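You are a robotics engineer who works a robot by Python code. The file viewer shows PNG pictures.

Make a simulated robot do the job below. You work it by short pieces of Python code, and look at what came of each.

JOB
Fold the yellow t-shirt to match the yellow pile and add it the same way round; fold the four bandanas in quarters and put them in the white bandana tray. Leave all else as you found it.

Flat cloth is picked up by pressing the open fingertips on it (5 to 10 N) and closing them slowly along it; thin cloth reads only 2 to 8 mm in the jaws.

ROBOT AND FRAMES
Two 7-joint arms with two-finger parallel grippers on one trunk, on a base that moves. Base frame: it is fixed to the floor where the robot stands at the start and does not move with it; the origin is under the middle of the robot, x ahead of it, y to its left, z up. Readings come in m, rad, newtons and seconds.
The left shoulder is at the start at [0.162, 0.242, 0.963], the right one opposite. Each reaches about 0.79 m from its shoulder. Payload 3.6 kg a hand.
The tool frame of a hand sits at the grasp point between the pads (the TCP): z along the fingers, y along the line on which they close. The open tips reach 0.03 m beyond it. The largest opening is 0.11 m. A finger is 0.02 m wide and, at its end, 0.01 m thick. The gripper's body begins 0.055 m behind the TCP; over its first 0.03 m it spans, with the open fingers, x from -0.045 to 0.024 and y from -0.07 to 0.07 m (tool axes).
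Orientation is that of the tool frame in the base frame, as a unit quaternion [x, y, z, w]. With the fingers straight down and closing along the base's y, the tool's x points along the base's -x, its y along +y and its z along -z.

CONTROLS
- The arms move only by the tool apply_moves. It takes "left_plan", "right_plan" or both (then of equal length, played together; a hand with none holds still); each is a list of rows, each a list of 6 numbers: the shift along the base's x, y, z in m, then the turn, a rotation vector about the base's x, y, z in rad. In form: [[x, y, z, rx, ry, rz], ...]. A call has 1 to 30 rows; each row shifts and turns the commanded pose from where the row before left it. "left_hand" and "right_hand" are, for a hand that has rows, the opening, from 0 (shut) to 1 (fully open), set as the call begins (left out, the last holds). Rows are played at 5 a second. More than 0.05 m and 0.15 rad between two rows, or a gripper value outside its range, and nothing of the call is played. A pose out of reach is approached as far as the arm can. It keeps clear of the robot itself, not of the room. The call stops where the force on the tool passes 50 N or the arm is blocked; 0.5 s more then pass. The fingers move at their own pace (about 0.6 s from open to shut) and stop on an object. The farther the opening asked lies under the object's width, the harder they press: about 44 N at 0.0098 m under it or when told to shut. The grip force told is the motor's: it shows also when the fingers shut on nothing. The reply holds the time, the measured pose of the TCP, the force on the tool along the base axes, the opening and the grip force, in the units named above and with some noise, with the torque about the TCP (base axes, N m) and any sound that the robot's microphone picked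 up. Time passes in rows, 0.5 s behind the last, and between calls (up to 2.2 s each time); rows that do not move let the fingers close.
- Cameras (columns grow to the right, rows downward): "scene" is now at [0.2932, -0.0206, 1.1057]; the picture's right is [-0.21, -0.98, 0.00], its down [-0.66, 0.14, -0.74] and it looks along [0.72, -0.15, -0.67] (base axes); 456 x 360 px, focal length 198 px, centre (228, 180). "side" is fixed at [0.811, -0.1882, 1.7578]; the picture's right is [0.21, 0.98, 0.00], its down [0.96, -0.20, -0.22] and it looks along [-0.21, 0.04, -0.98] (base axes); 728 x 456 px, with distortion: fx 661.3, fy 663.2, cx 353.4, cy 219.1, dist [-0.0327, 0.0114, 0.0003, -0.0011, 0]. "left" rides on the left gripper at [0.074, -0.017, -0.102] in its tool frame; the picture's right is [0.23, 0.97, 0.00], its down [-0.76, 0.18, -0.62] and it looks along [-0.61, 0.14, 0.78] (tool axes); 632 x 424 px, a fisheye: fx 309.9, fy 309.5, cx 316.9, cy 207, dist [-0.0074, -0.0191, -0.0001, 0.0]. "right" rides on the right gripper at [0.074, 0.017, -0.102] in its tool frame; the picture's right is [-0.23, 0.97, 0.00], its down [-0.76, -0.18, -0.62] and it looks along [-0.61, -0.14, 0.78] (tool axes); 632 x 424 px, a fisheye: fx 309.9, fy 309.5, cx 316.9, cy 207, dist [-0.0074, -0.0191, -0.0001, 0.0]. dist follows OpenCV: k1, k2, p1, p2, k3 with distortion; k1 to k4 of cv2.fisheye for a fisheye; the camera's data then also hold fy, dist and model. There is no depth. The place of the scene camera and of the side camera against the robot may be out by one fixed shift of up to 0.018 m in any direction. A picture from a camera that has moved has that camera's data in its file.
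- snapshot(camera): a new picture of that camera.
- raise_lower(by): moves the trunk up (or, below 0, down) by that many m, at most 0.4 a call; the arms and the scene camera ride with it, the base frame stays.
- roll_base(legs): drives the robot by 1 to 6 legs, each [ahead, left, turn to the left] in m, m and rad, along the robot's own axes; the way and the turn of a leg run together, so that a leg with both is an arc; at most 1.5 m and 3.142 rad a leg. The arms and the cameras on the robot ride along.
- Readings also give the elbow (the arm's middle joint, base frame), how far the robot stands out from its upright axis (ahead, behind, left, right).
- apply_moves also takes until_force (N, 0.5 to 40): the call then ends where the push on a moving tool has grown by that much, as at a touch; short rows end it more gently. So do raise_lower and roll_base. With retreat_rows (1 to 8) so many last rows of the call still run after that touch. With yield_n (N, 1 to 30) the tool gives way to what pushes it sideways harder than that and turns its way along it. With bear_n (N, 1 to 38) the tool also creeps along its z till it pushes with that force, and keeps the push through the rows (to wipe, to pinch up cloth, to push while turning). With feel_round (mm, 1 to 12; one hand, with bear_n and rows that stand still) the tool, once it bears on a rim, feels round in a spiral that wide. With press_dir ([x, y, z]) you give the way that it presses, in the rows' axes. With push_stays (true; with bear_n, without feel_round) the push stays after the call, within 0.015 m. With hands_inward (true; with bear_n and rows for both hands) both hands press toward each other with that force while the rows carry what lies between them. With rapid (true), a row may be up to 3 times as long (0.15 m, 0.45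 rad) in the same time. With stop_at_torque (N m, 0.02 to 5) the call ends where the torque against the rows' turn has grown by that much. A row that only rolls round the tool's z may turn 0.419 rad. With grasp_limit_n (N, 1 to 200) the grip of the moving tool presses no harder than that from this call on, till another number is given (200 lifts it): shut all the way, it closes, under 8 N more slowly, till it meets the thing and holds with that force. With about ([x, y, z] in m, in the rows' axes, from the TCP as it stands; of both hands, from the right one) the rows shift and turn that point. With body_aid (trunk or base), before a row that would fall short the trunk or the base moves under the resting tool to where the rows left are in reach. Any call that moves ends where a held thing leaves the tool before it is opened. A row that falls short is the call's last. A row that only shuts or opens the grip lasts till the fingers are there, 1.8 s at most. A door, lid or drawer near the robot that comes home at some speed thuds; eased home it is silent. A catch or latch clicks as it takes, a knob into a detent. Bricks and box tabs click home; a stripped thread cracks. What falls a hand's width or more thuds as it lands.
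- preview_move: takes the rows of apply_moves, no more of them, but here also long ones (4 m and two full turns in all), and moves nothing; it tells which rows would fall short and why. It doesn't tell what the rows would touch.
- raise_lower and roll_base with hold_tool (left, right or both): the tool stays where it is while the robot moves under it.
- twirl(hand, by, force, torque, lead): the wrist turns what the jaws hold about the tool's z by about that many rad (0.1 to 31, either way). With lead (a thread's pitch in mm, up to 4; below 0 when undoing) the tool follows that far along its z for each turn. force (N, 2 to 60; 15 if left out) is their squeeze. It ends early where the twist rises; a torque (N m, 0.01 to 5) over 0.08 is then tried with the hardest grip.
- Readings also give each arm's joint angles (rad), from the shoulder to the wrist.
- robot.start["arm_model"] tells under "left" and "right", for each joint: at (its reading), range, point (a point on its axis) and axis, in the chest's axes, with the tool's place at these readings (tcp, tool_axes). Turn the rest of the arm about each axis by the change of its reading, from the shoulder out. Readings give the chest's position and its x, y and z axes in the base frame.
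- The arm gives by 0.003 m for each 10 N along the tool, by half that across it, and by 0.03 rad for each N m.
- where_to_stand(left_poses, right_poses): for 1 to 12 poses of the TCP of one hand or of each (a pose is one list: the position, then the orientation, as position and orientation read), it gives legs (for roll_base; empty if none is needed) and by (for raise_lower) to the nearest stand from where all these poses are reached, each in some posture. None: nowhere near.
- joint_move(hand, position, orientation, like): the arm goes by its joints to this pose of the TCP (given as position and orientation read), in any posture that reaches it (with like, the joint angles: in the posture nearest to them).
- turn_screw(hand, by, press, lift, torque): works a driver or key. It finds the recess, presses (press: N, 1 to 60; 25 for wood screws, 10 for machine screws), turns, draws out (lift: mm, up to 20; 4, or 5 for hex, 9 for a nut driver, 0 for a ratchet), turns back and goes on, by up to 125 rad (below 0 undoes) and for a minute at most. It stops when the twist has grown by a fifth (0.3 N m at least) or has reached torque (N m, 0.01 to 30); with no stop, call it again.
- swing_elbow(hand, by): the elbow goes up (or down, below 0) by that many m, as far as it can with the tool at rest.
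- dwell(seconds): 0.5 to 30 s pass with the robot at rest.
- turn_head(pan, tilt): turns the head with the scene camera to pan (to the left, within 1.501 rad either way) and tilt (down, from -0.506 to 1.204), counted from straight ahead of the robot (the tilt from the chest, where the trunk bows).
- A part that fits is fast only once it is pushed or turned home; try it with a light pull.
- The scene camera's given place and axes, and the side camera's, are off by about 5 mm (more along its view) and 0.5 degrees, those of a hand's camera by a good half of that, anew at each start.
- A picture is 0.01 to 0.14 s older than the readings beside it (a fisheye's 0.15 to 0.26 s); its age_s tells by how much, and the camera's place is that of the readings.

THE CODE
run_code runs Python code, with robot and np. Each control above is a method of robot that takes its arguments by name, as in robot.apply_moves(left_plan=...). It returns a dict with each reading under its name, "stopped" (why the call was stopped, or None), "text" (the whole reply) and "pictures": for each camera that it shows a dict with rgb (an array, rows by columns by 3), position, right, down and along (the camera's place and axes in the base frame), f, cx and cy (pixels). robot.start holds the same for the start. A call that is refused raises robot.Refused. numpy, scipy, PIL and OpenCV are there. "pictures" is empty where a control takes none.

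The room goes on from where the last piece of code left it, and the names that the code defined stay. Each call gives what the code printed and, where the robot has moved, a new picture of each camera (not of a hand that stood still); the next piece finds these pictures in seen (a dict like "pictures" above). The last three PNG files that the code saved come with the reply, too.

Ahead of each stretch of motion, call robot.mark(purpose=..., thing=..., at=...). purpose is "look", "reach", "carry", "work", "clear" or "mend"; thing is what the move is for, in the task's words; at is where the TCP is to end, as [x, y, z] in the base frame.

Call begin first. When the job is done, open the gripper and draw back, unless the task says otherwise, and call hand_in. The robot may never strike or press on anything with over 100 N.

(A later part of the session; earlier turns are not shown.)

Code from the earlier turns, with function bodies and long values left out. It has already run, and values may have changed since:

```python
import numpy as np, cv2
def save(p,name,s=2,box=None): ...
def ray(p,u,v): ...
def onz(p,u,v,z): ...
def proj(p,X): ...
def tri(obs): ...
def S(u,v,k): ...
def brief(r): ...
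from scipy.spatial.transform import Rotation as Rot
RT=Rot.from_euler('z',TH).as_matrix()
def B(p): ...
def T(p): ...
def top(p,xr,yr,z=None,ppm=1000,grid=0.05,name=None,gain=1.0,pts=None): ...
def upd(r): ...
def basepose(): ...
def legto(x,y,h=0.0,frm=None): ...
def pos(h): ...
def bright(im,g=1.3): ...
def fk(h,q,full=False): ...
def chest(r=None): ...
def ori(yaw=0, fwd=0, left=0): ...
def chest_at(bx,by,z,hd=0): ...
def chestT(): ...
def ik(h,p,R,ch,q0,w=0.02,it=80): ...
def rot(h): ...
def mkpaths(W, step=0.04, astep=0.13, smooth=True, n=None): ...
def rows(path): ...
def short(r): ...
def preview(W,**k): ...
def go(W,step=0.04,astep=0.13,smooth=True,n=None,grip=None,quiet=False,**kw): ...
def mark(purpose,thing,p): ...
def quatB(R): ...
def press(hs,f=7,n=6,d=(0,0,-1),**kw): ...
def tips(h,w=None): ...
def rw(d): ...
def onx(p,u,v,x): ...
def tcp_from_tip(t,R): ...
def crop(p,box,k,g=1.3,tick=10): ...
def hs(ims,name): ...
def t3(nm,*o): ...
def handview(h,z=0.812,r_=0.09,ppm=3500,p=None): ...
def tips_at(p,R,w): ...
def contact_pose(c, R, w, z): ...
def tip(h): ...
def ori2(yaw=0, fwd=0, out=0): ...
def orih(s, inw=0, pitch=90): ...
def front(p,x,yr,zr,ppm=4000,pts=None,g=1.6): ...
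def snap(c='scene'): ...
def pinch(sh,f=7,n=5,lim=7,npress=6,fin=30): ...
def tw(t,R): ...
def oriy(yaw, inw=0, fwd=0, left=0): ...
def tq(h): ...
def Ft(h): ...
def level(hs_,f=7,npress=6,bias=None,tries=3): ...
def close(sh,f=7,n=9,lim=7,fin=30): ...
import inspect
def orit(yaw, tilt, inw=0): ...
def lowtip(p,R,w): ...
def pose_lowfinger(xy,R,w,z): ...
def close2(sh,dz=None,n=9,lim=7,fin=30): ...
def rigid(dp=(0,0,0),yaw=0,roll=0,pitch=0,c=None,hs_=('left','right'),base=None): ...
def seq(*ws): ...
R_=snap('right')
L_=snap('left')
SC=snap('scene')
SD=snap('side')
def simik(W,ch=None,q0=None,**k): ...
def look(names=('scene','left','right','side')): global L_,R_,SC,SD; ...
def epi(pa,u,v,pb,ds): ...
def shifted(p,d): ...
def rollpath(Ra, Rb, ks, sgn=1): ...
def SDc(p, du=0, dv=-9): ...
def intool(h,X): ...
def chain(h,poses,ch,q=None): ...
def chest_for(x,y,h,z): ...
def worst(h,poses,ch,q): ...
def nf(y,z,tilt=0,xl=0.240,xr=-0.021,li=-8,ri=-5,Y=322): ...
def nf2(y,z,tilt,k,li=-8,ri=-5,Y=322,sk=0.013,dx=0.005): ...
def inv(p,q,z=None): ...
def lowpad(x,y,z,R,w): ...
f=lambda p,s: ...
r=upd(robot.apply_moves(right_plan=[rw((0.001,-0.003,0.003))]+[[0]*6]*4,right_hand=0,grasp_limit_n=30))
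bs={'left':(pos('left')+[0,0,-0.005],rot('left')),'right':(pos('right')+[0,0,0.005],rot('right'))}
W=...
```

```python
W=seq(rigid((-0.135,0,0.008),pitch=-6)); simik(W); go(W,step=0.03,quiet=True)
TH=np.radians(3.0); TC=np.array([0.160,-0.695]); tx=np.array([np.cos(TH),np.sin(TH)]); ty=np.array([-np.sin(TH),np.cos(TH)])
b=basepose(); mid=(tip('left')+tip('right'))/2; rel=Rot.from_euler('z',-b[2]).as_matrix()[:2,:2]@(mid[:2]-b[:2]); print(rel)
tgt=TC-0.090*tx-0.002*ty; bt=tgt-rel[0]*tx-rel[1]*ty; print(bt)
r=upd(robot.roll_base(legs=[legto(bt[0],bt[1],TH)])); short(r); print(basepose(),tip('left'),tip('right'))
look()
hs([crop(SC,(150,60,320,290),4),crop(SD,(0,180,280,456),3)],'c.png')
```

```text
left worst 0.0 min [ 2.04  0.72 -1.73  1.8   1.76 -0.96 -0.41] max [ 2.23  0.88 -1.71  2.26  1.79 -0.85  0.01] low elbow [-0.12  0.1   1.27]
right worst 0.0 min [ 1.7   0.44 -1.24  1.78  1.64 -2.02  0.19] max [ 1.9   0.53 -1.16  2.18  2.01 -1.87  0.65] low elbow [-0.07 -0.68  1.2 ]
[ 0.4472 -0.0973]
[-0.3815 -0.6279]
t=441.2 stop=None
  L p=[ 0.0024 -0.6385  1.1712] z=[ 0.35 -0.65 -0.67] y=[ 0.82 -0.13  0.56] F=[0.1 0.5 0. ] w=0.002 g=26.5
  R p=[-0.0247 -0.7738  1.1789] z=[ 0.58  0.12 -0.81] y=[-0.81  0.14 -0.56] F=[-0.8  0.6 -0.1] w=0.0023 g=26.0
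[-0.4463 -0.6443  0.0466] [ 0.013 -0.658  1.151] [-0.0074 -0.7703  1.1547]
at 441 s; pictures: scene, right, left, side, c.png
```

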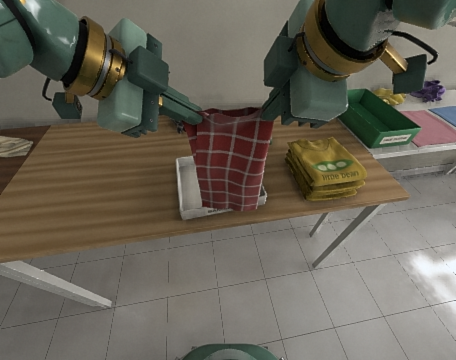

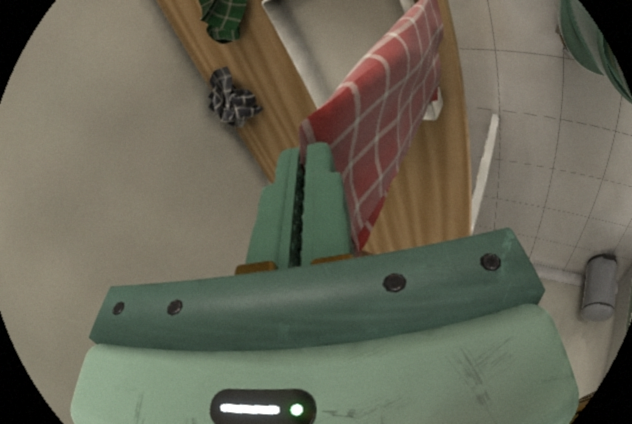

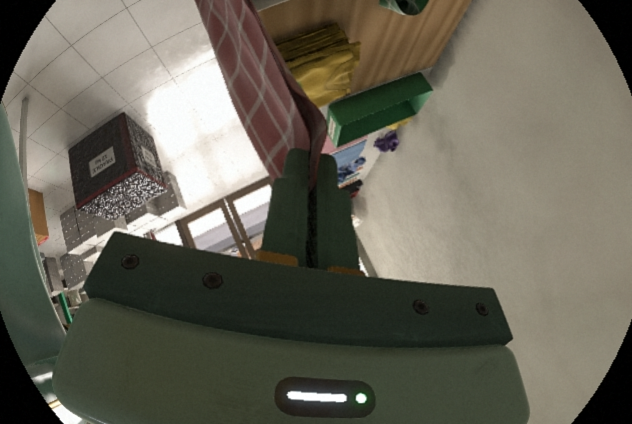

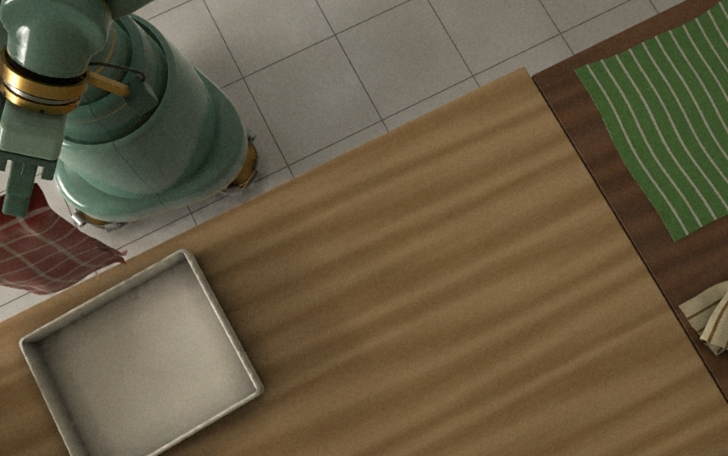

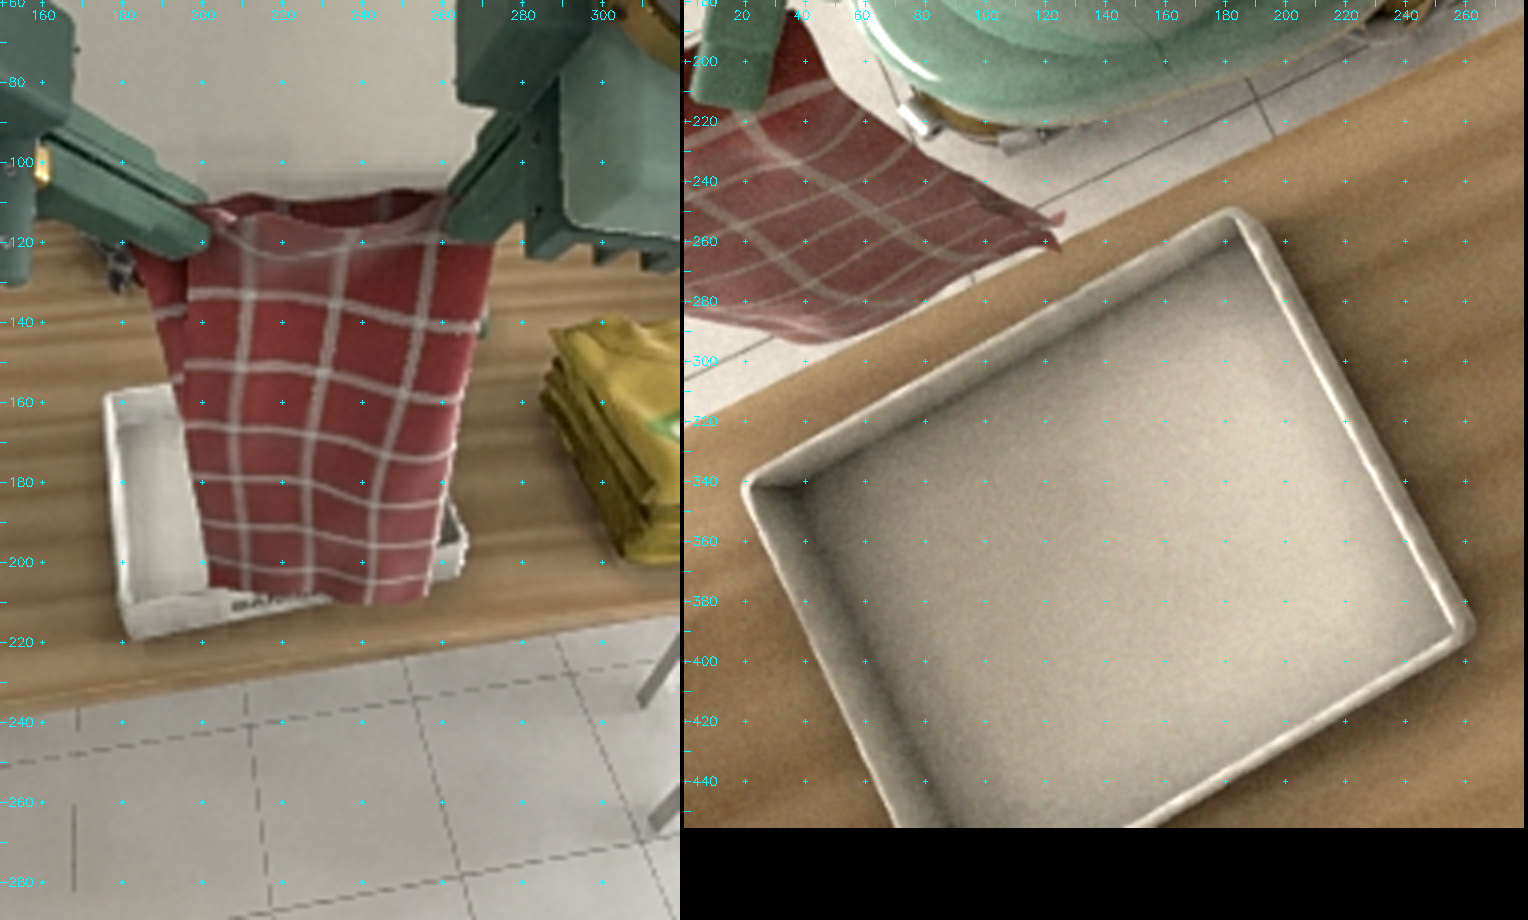

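```python
TRH=np.radians(3.0); TH=float(np.arctan2(RT[1,0],RT[0,0])); print(TH,basepose())
import types
used=set()
for k,v in list(globals().items()):
    if isinstance(v,types.FunctionType):
        def names(co):
            s=set(co.co_names)
            for c_ in co.co_consts:
                if isinstance(c_,types.CodeType): s|=names(c_)
            return s
        used|={n for n in names(v.__code__) if n in globals() and not isinstance(globals()[n],(types.FunctionType,types.ModuleType,type))}
print(sorted(used))
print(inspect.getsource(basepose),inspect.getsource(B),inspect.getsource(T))
```

```text
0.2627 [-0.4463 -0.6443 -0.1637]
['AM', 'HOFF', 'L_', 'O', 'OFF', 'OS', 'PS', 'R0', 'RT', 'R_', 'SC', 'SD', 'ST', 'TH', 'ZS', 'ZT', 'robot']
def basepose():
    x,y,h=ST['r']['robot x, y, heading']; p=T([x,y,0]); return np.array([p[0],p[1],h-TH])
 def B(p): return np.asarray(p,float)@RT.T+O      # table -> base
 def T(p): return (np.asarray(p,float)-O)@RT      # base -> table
at 441 s; pictures: none, as the robot has not moved
```

```python
def tray(s,t=0): return TC+s*tx+t*ty
def pairpose(xy,z,yaw,pitch,base):
    mid=np.mean([p+0.03*R[:,2] for p,R in base.values()],0)
    o=rigid((xy[0]-mid[0],xy[1]-mid[1],z-mid[2]),yaw=yaw,base=base)
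    if pitch:
        ax=np.r_[ty,0]; Q=Rot.from_rotvec(-np.radians(pitch)*ax).as_matrix(); c=np.r_[xy,z]
        o={h:(c+Q@(p-c),Q@R) for h,(p,R) in o.items()}
    return o
def cur(): return {h:(pos(h),rot(h)) for h in ('left','right')}
BS=cur(); dl=tip('left')-tip('right'); yw=3.0-np.degrees(np.arctan2(-dl[0],dl[1]))-0.5; print(yw)
mark('work','red bandana: second fold in the tray',(0.09,-0.7,0.85))
W=seq(pairpose(tray(-0.095),1.145,yw,0,BS),pairpose(tray(-0.082),1.092,yw,0,BS),pairpose(tray(0.0),1.014,yw,0,BS),pairpose(tray(0.083),0.936,yw,0,BS))
simik(W,step=0.02); preview(W,step=0.02)
```

```text
12.779219429648489
left worst 0.0002 min [ 1.73  0.62 -1.93  1.44  1.31 -1.02 -0.43] max [ 2.25  0.88 -1.73  2.26  1.79 -0.46  0.29] low elbow [-0.04 -0.3   1.18]
right worst 0.0001 min [ 1.36  0.1  -1.25  1.    1.27 -2.01 -0.69] max [ 1.93  0.54 -1.11  2.17  2.02 -1.29  0.65] low elbow [-0.12 -0.96  1.09]
rows 18 every row is in reach
at 441 s; pictures: scene, side
```

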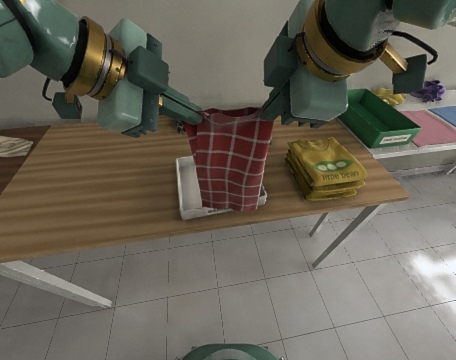

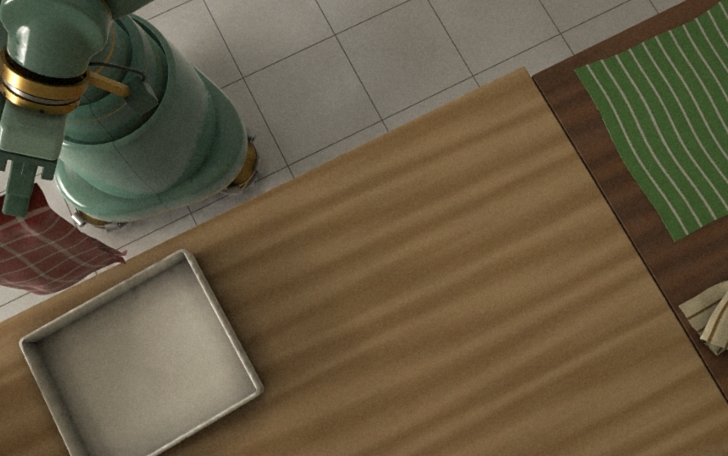

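```python
go(seq(pairpose(tray(-0.097),1.148,yw,0,BS),pairpose(tray(-0.09),1.108,yw,0,BS)),step=0.015,quiet=True)
S1=snap('side'); S2=snap('scene')
go(seq(pairpose(tray(-0.078),1.088,yw,0,BS),pairpose(tray(0.0),1.014,yw,0,BS),pairpose(tray(0.083),0.936,yw,0,BS)),step=0.018)
look()
hs([top(S1,(0.02,0.30),(-0.85,-0.54),ppm=2000,gain=1.3,grid=0.02,z=0.81),top(SD,(0.02,0.30),(-0.85,-0.54),ppm=2000,gain=1.3,grid=0.02,z=0.81),top(SC,(0.02,0.30),(-0.85,-0.54),ppm=2000,gain=1.3,grid=0.02,z=0.81)],'c.png')
```

```text
t=447.6 stop=None
  L p=[ 0.2252 -0.6176  0.9546] z=[ 0.49 -0.56 -0.67] y=[0.83 0.05 0.56] F=[-0.1  0.5 -0.2] w=0.002 g=26.5
  R p=[ 0.2285 -0.7557  0.9615] z=[ 0.54  0.24 -0.81] y=[-0.82 -0.05 -0.56] F=[-0.1  0.2 -0.1] w=0.0023 g=26.5
left joints allow a turn about the tool's z of: [2.618, -3.491]
right joints allow a turn about the tool's z of: [4.189, -2.269]
at 448 s; pictures: scene, right, left, side, c.png
```

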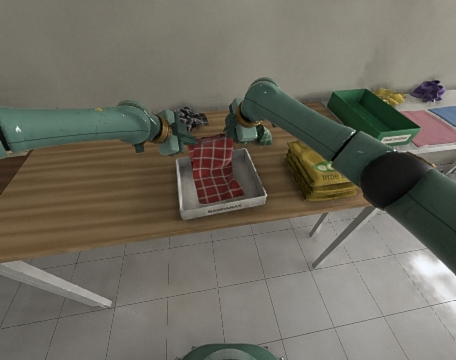

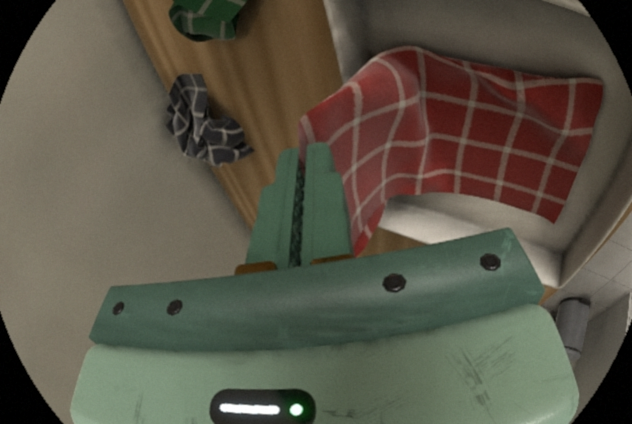

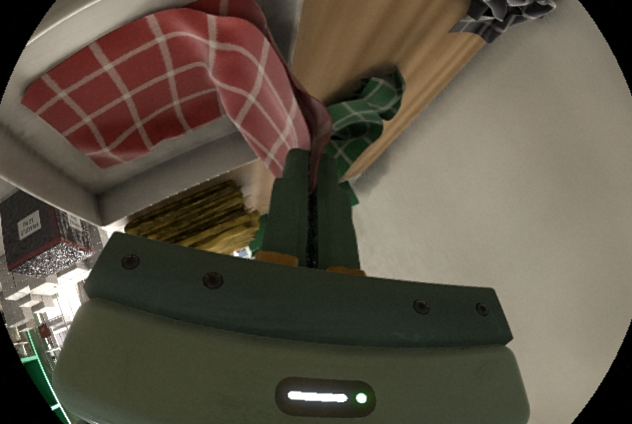

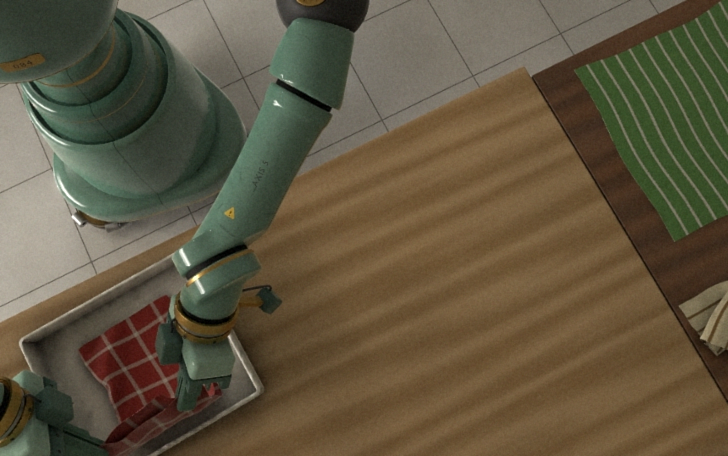

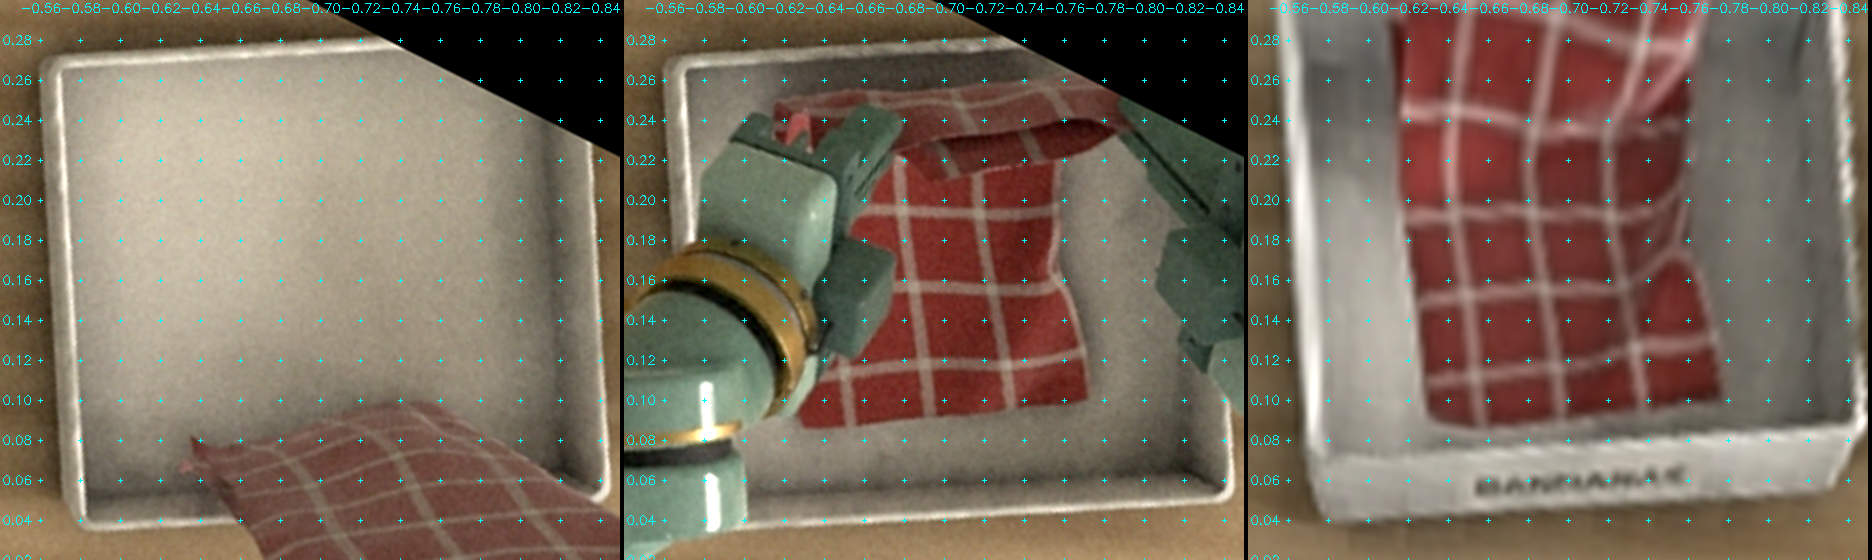

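```python
W=seq(pairpose((0.195,-0.696),0.925,yw+0.7,0,BS),pairpose((0.142,-0.701),0.888,yw+1.8,2,BS),pairpose((0.113,-0.7035),0.848,yw+2.5,4,BS),pairpose((0.107,-0.7035),0.828,yw+2.5,4,BS))
simik(W,step=0.018); go(W,step=0.018)
look()
hs([top(SD,(0.02,0.30),(-0.85,-0.54),ppm=2000,gain=1.3,grid=0.02,z=0.815),top(SC,(0.02,0.30),(-0.85,-0.54),ppm=2000,gain=1.3,grid=0.02,z=0.815)],'c.png')
hs([crop(L_,(170,0,520,300),3,g=1.6),crop(R_,(130,0,480,300),3,g=1.6)],'a.png')
```

```text
left worst 0.0003 min [ 1.24  0.62 -1.91  1.44  0.43 -0.81 -0.44] max [ 1.72  0.75 -1.72  1.91  1.51 -0.49  0.46] low elbow [-0.09 -0.27  1.07]
right worst 0.0 min [ 1.01  0.11 -1.24  1.01  0.9  -1.35 -0.69] max [ 1.37  0.44 -1.13  1.68  1.28 -1.19 -0.37] low elbow [-0.21 -1.04  1.  ]
t=450.3 stop=None
  L p=[ 0.0856 -0.6306  0.8456] z=[ 0.56 -0.53 -0.64] y=[0.78 0.09 0.61] F=[0.3 0.6 0. ] w=0.002 g=26.3
  R p=[ 0.0942 -0.7679  0.8532] z=[ 0.58  0.27 -0.77] y=[-0.78 -0.08 -0.62] F=[-0.5 -0.1 -0.3] w=0.0023 g=26.4
left joints allow a turn about the tool's z of: [4.538, -4.014]
right joints allow a turn about the tool's z of: [3.316, -3.84]
at 450 s; pictures: scene, right, left, side, c.png
```

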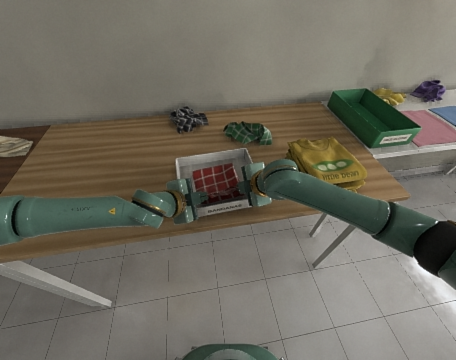

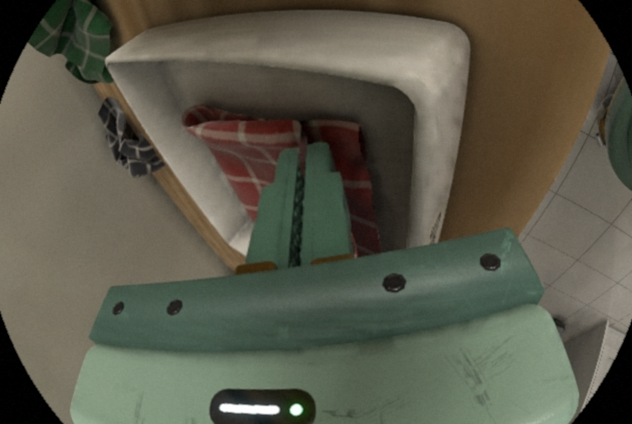

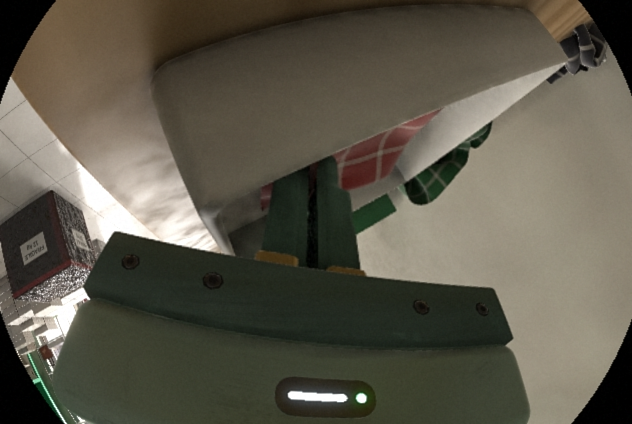

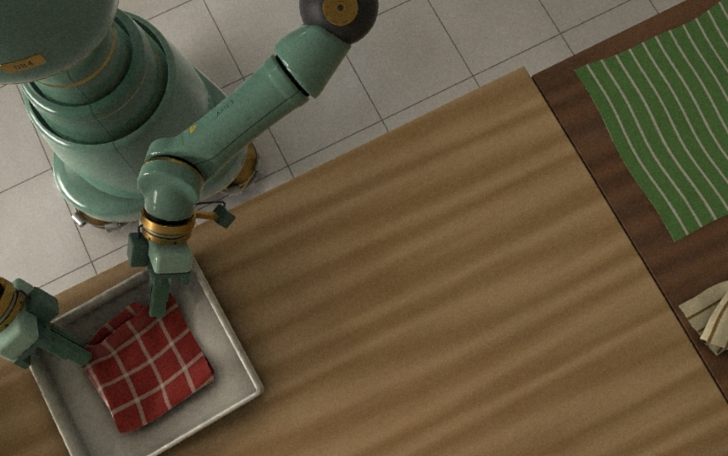

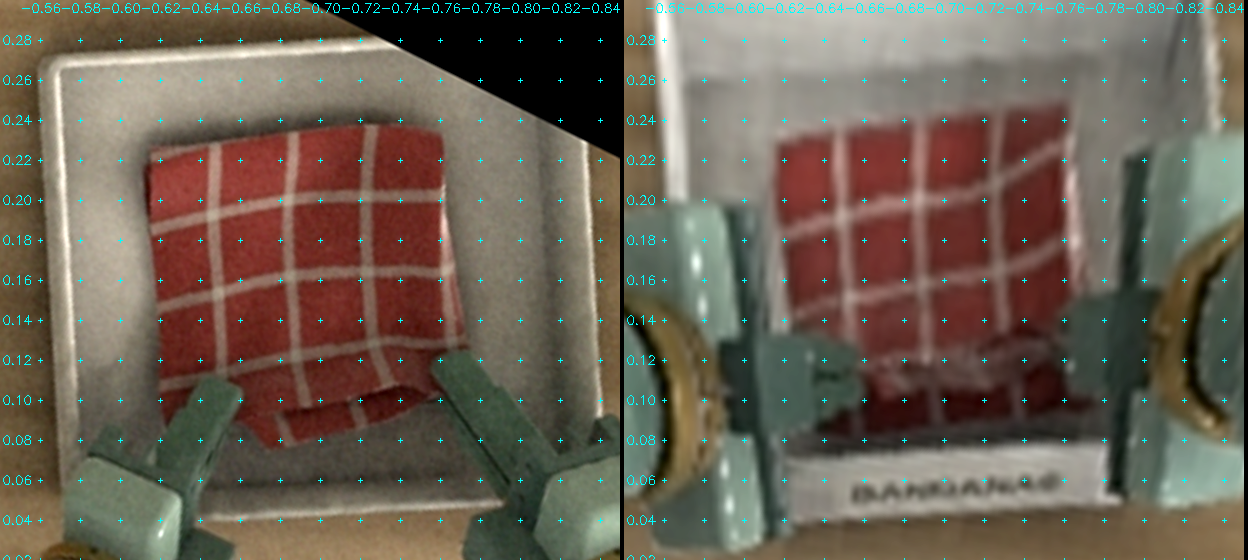

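```python
mark('clear','red bandana',(0.06,-0.7,0.95))
W=seq(pairpose((0.106,-0.7035),0.828,yw+2.5,-3,BS),pairpose((0.095,-0.7035),0.838,yw+2.5,-8,BS),pairpose((0.085,-0.7035),0.875,yw+2.5,-10,BS))
go(W,step=0.012,astep=0.05,grip={'left':0.014,'right':0.014})
look()
hs([top(SD,(0.02,0.30),(-0.85,-0.54),ppm=2000,gain=1.3,grid=0.02,z=0.815),top(SC,(0.02,0.30),(-0.85,-0.54),ppm=2000,gain=1.3,grid=0.02,z=0.815)],'c.png')
hs([crop(L_,(170,0,520,300),3,g=1.6),crop(R_,(130,0,480,300),3,g=1.6)],'a.png')
```

```text
t=452.4 stop=None
  L p=[ 0.0684 -0.6305  0.8959] z=[ 0.39 -0.54 -0.75] y=[0.91 0.09 0.41] F=[ 0.2  0.3 -0.2] w=0.0142 g=0.0
  R p=[ 0.0784 -0.7683  0.903 ] z=[ 0.38  0.26 -0.89] y=[-0.91 -0.08 -0.42] F=[-0.6 -0.3 -0.4] w=0.0142 g=0.2
left joints allow a turn about the tool's z of: [4.363, -2.967]
right joints allow a turn about the tool's z of: [3.665, -2.793]
at 452 s; pictures: scene, right, left, side, c.png
```

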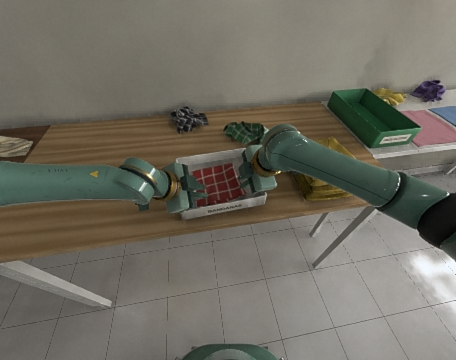

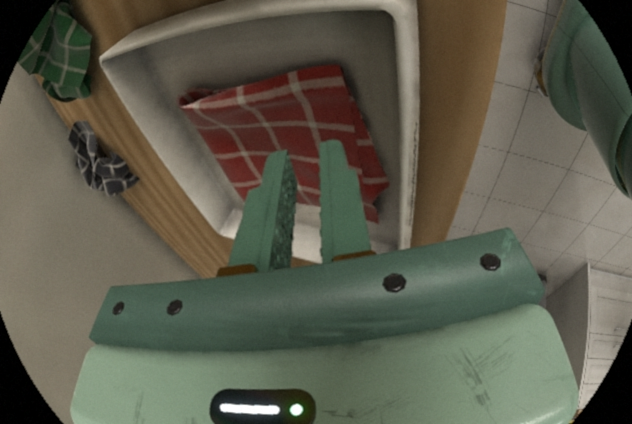

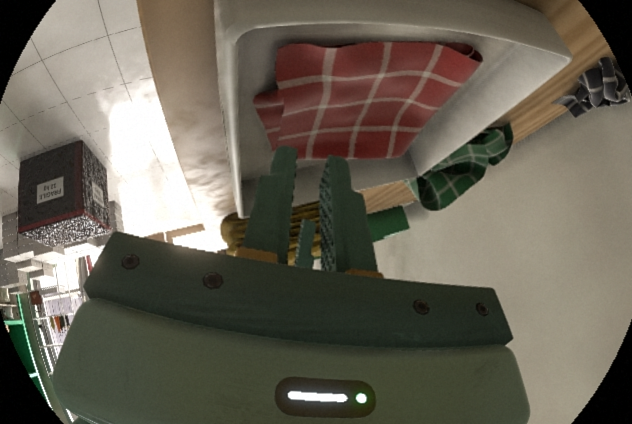

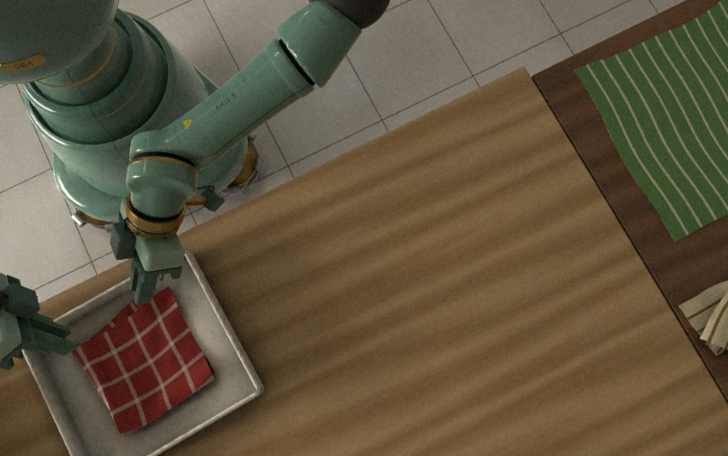

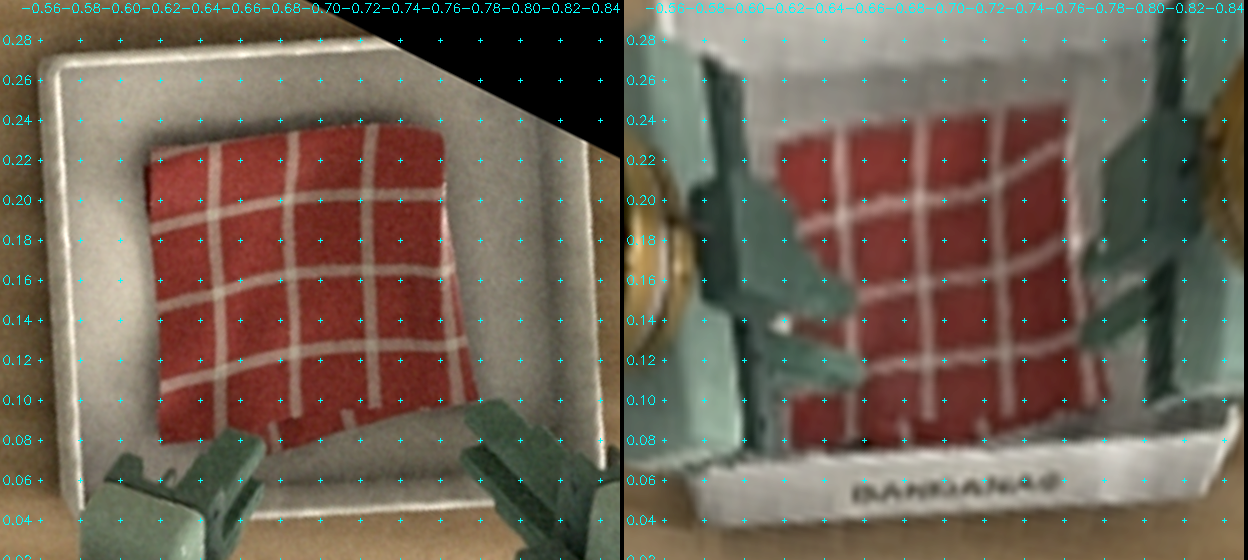

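```python
hs([top(SC,(0.28,0.66),(-1.05,-0.5),ppm=1600,gain=1.8,grid=0.05,z=0.815),crop(R_,(0,0,150,210),3,g=2.2)],'c.png')
```

```text
at 452 s; pictures: c.png
```

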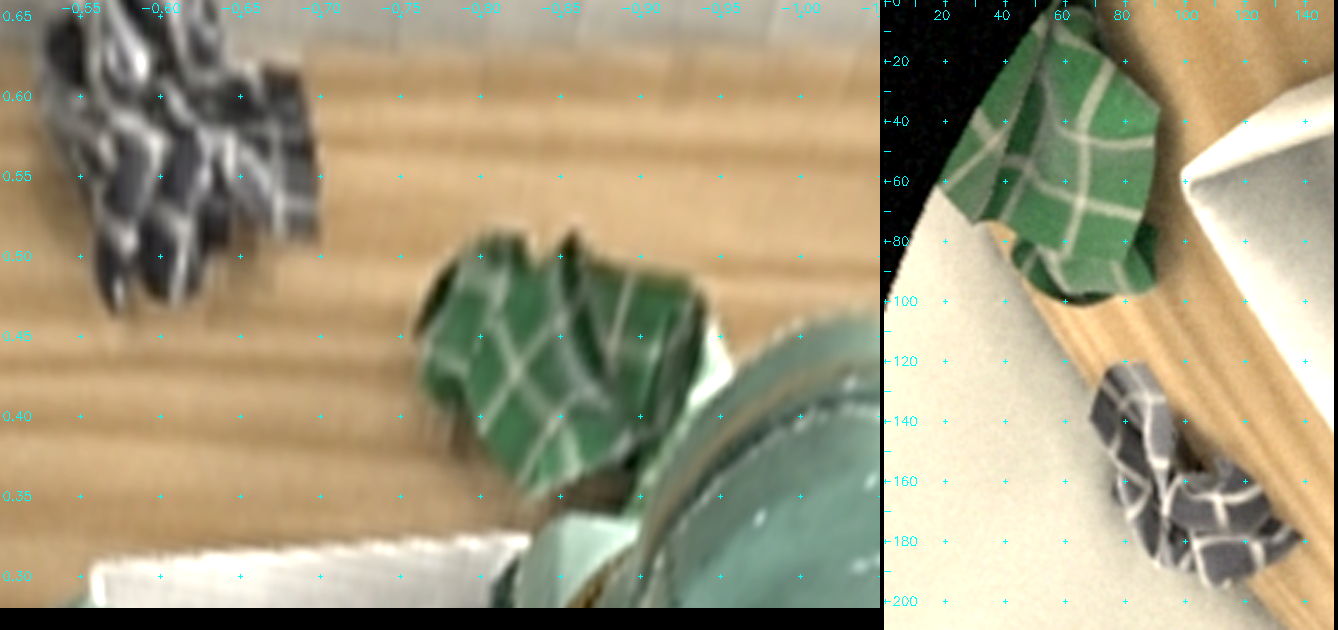

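```python
mark('reach','green bandana',(0.36,-0.85,0.98))
b=basepose(); Rb=Rot.from_euler('z',b[2]).as_matrix()
def relp(p,R): return tw(np.r_[b[:2],0]+Rb@np.array(p),Rb@R)
W={'left':[relp((0.56,0.07,0.94),oriy(-85,15,18)),relp((0.58,0.10,0.975),oriy(-90,5,15))],'right':[relp((0.56,-0.07,0.94),oriy(92,10,18)),relp((0.59,-0.09,0.975),oriy(90,0,15))]}
simik(W); go(W,grip={'left':0.03,'right':0.03},quiet=True)
r=upd(robot.roll_base(legs=[legto(-0.25,-0.82,0.0)])); short(r); print(basepose())
look()
hs([top(L_,(0.28,0.52),(-1.0,-0.72),ppm=3000,gain=1.8,grid=0.02,z=0.82),top(R_,(0.28,0.52),(-1.0,-0.72),ppm=3000,gain=1.8,grid=0.02,z=0.82)],'c.png')
```

```text
left worst 0.0001 min [ 1.51  0.44 -1.91  1.56  0.96 -1.35 -0.08] max [ 1.96  0.77 -1.81  1.98  1.98 -0.8   0.35] low elbow [-0.07 -0.26  1.13]
right worst 0.0001 min [ 1.18  0.36 -1.28  1.47  1.36 -2.01 -0.28] max [ 1.53  0.46 -1.21  1.71  1.81 -1.52  0.13] low elbow [-0.18 -1.04  1.04]
t=457.7 stop=None
  L p=[ 0.3238 -0.719   1.0041] z=[ 0.25 -0.09 -0.96] y=[ 0.97 -0.01  0.26] F=[ 0.3  0.  -0.1] w=0.0302 g=0.1
  R p=[ 0.333  -0.9113  1.0038] z=[ 0.26 -0.   -0.97] y=[-0.97 -0.   -0.26] F=[-0.2 -0.  -0.2] w=0.0302 g=0.0
[-0.2456 -0.8194 -0.0107]
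at 458 s; pictures: scene, right, left, side, c.png
```

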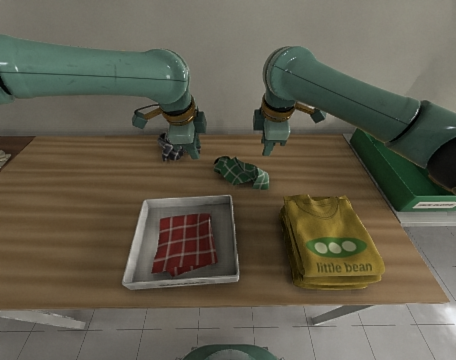

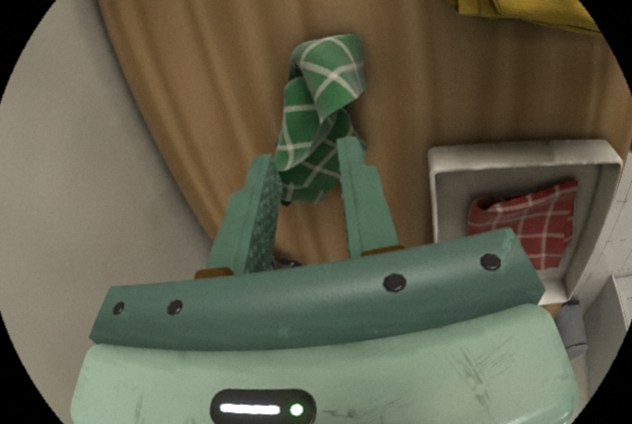

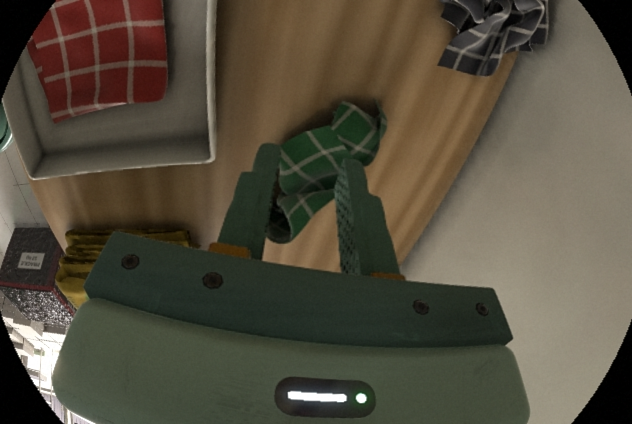

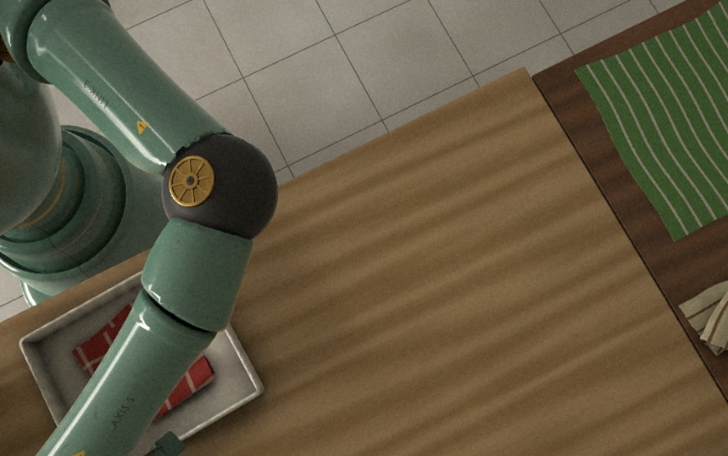

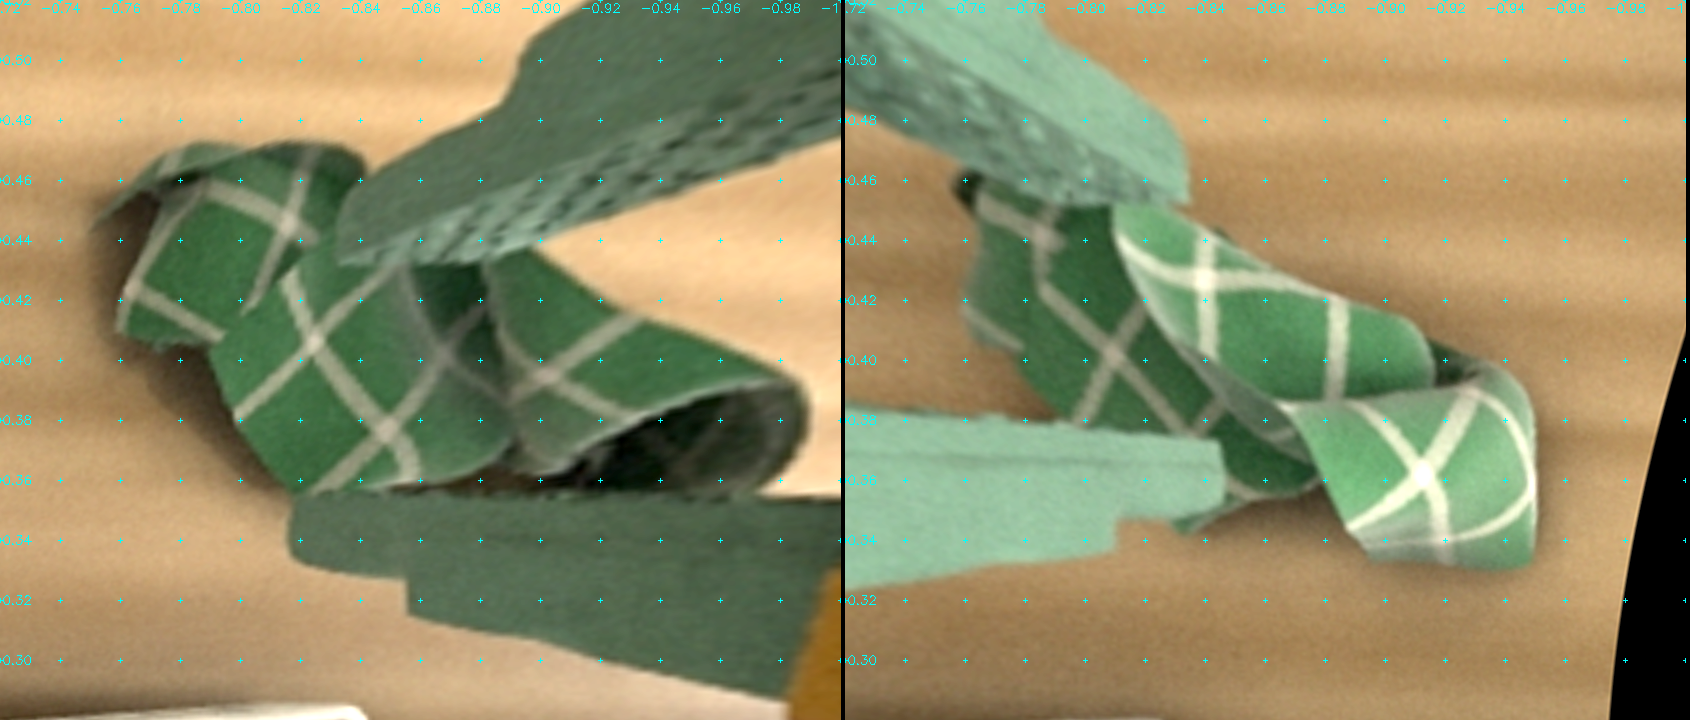

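```python
hs([crop(R_,(265,20,385,215),5,g=1.7),crop(L_,(255,90,400,250),5,g=1.9)],'a.png')
hs([crop(SC,(205,145,280,200),14,g=1.9)],'c.png')
```

```text
at 458 s; pictures: a.png, c.png
```

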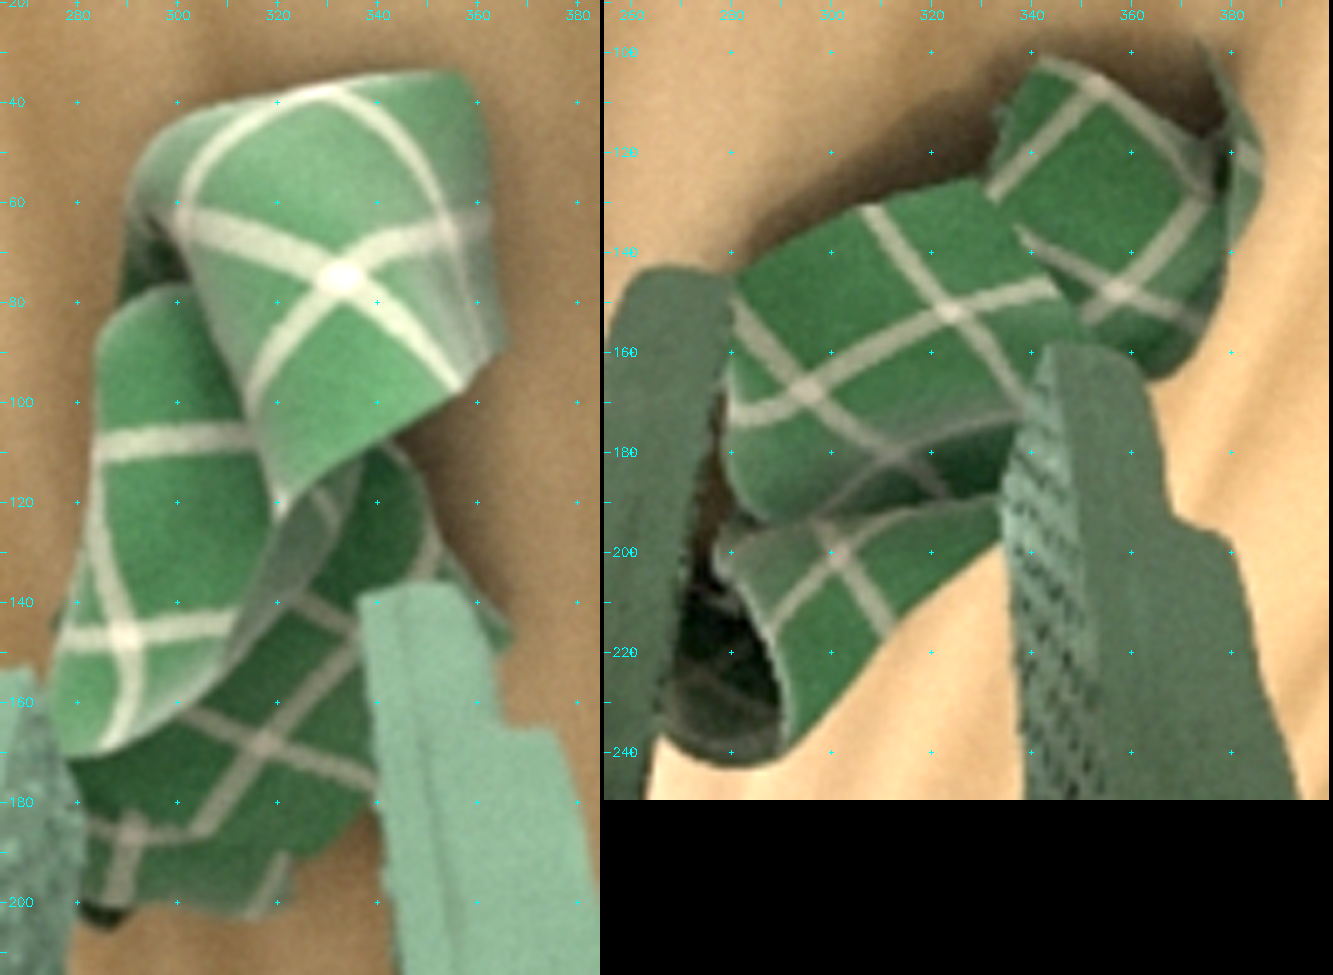

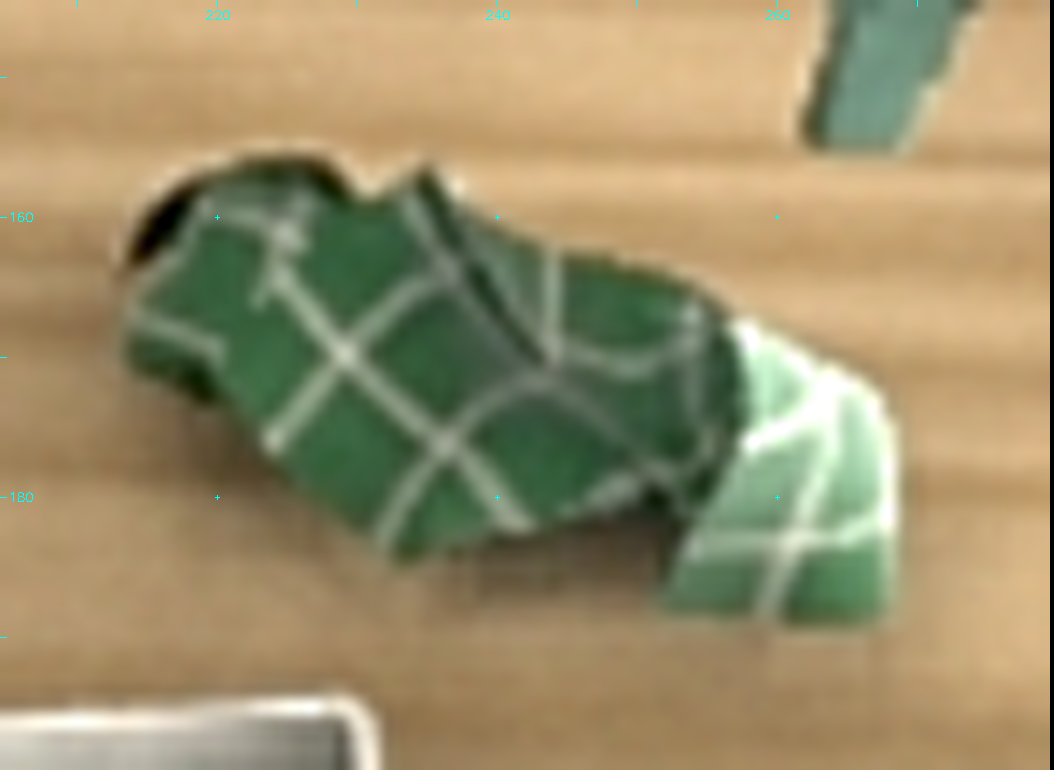

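```python
t3('front corner',(R_,367,147),(SC,233,185))
t3('cross1',(L_,295,168),(SC,236.3,176.3),(R_,337,148))
t3('cross2',(L_,324,152),(SC,229.3,169.8),(R_,317,168))
t3('edge L1',(L_,307,130),(SC,223.7,176.7))
t3('edge R1',(L_,280,173),(SC,241.7,182),(R_,351,129))
t3('edge L0',(L_,281,150),(SC,231.7,183.3))
t3('left end corner',(L_,342,101),(SC,213.5,168),(R_,316,203))
t3('left spike',(L_,373,96),(SC,213,164))
t3('right tip',(R_,321,123),(SC,256.5,167.5))
t3('right cross',(R_,332.5,75),(SC,263.5,173))
t3('right low',(R_,366,89),(SC,251.5,188))
t3('ridge top',(R_,279,171),(SC,235,156.5))
```

```text
front corner [ 0.3439 -0.8297  0.8185] [0.0019, 0.0019]
cross1 [ 0.3718 -0.8398  0.8322] [0.001, 0.0004, 0.0014]
cross2 [ 0.3997 -0.8166  0.8328] [0.0012, 0.0018, 0.0027]
edge L1 [ 0.3805 -0.7972  0.8209] [0.0005, 0.0005]
edge R1 [ 0.3571 -0.8561  0.8215] [0.0028, 0.0018, 0.0024]
edge L0 [ 0.3561 -0.8253  0.8171] [0.0015, 0.0015]
left end corner [ 0.4136 -0.7605  0.8235] [0.0054, 0.005, 0.0015]
left spike [ 0.4514 -0.7552  0.8092] [0.0034, 0.0034]
right tip [ 0.357  -0.8978  0.8922] [0.0029, 0.0029]
right cross [ 0.3495 -0.9244  0.8704] [0.0016, 0.0016]
right low [ 0.3358 -0.891   0.8126] [0.0018, 0.0018]
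ridge top [ 0.4239 -0.8377  0.8702] [0.0035, 0.0035]
at 458 s; pictures: none, as the robot has not moved
```

```python
az=28; u3=np.array([np.cos(np.radians(az)),np.sin(np.radians(az)),0]); v3=np.array([u3[1],-u3[0],0])
Rg=orit(az-90,35); print(Rg.round(2))
Pc=np.array([0.344,-0.830,0.8185]); wg=0.026
pg=pose_lowfinger((Pc+0.006*u3+0.006*v3)[:2],Rg,wg,0.8045); print(pg)
mark('reach','green bandana: corner',pg)
W={'left':[((0.32,-0.80,0.94),orit(az-95,25)),(pg-0.03*u3+[0,0,0.035],Rg),(pg-0.028*u3+[0,0,0.008],Rg)],
   'right':[tw((0.27,-1.02,1.0),oriy(85,10,20)),tw((0.22,-1.07,1.02),oriy(70,15,25)),tw((0.20,-1.08,1.03),oriy(60,18,25))]}
simik(W); preview(W)
```

```text
[[-0.47  0.72  0.51]
 [ 0.88  0.38  0.27]
 [ 0.    0.57 -0.82]]
[ 0.3463 -0.8356  0.8423]
left worst 0.0003 min [ 1.7  -0.26 -2.27  1.07  1.66 -1.4  -0.08] max [ 1.97  0.44 -1.91  1.56  1.98 -1.33  0.89] low elbow [ 0.12 -0.68  1.16]
right worst 0.0001 min [ 1.2   0.36 -1.29  1.46  1.66 -2.01  0.09] max [ 1.54  1.37 -0.93  2.4   1.82 -1.39  0.31] low elbow [ 0.03 -1.28  1.13]
rows 8 every row is in reach
at 458 s; pictures: scene, side
```

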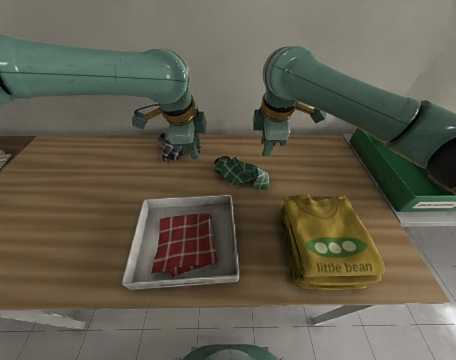

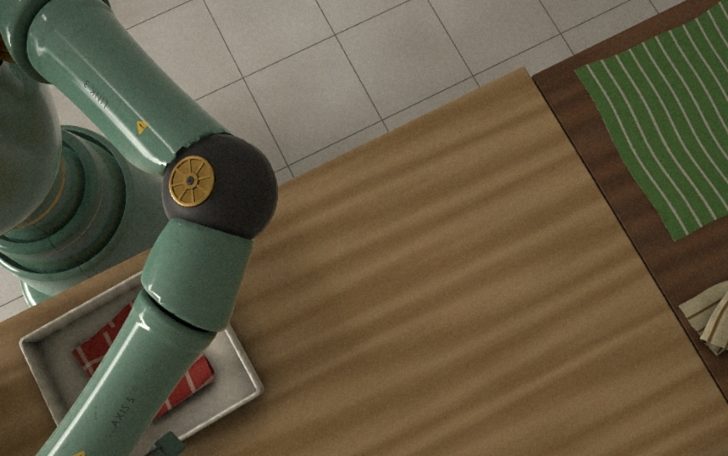

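```python
go(W,step=0.03,grip={'left':wg})
Lp=L_; look()
hs([crop(L_,(230,40,450,240),5,g=2.2)],'a.png')
print(proj(L_,B(np.array([Pc]))))
```

```text
t=460.1 stop=None
  L p=[ 0.321  -0.849   0.8506] z=[ 0.51  0.27 -0.82] y=[0.72 0.38 0.57] F=[ 0.1  0.1 -0.1] w=0.0261 g=0.0
  R p=[ 0.1832 -1.0876  1.0538] z=[ 0.54  0.27 -0.8 ] y=[-0.79  0.5  -0.37] F=[-0.6  0.3 -0.1] w=0.0302 g=0.1
left joints allow a turn about the tool's z of: [3.84, -2.094]
right joints allow a turn about the tool's z of: [2.618, -3.316]
[[320.6326 139.3583]]
at 460 s; pictures: scene, right, left, side, a.png
```

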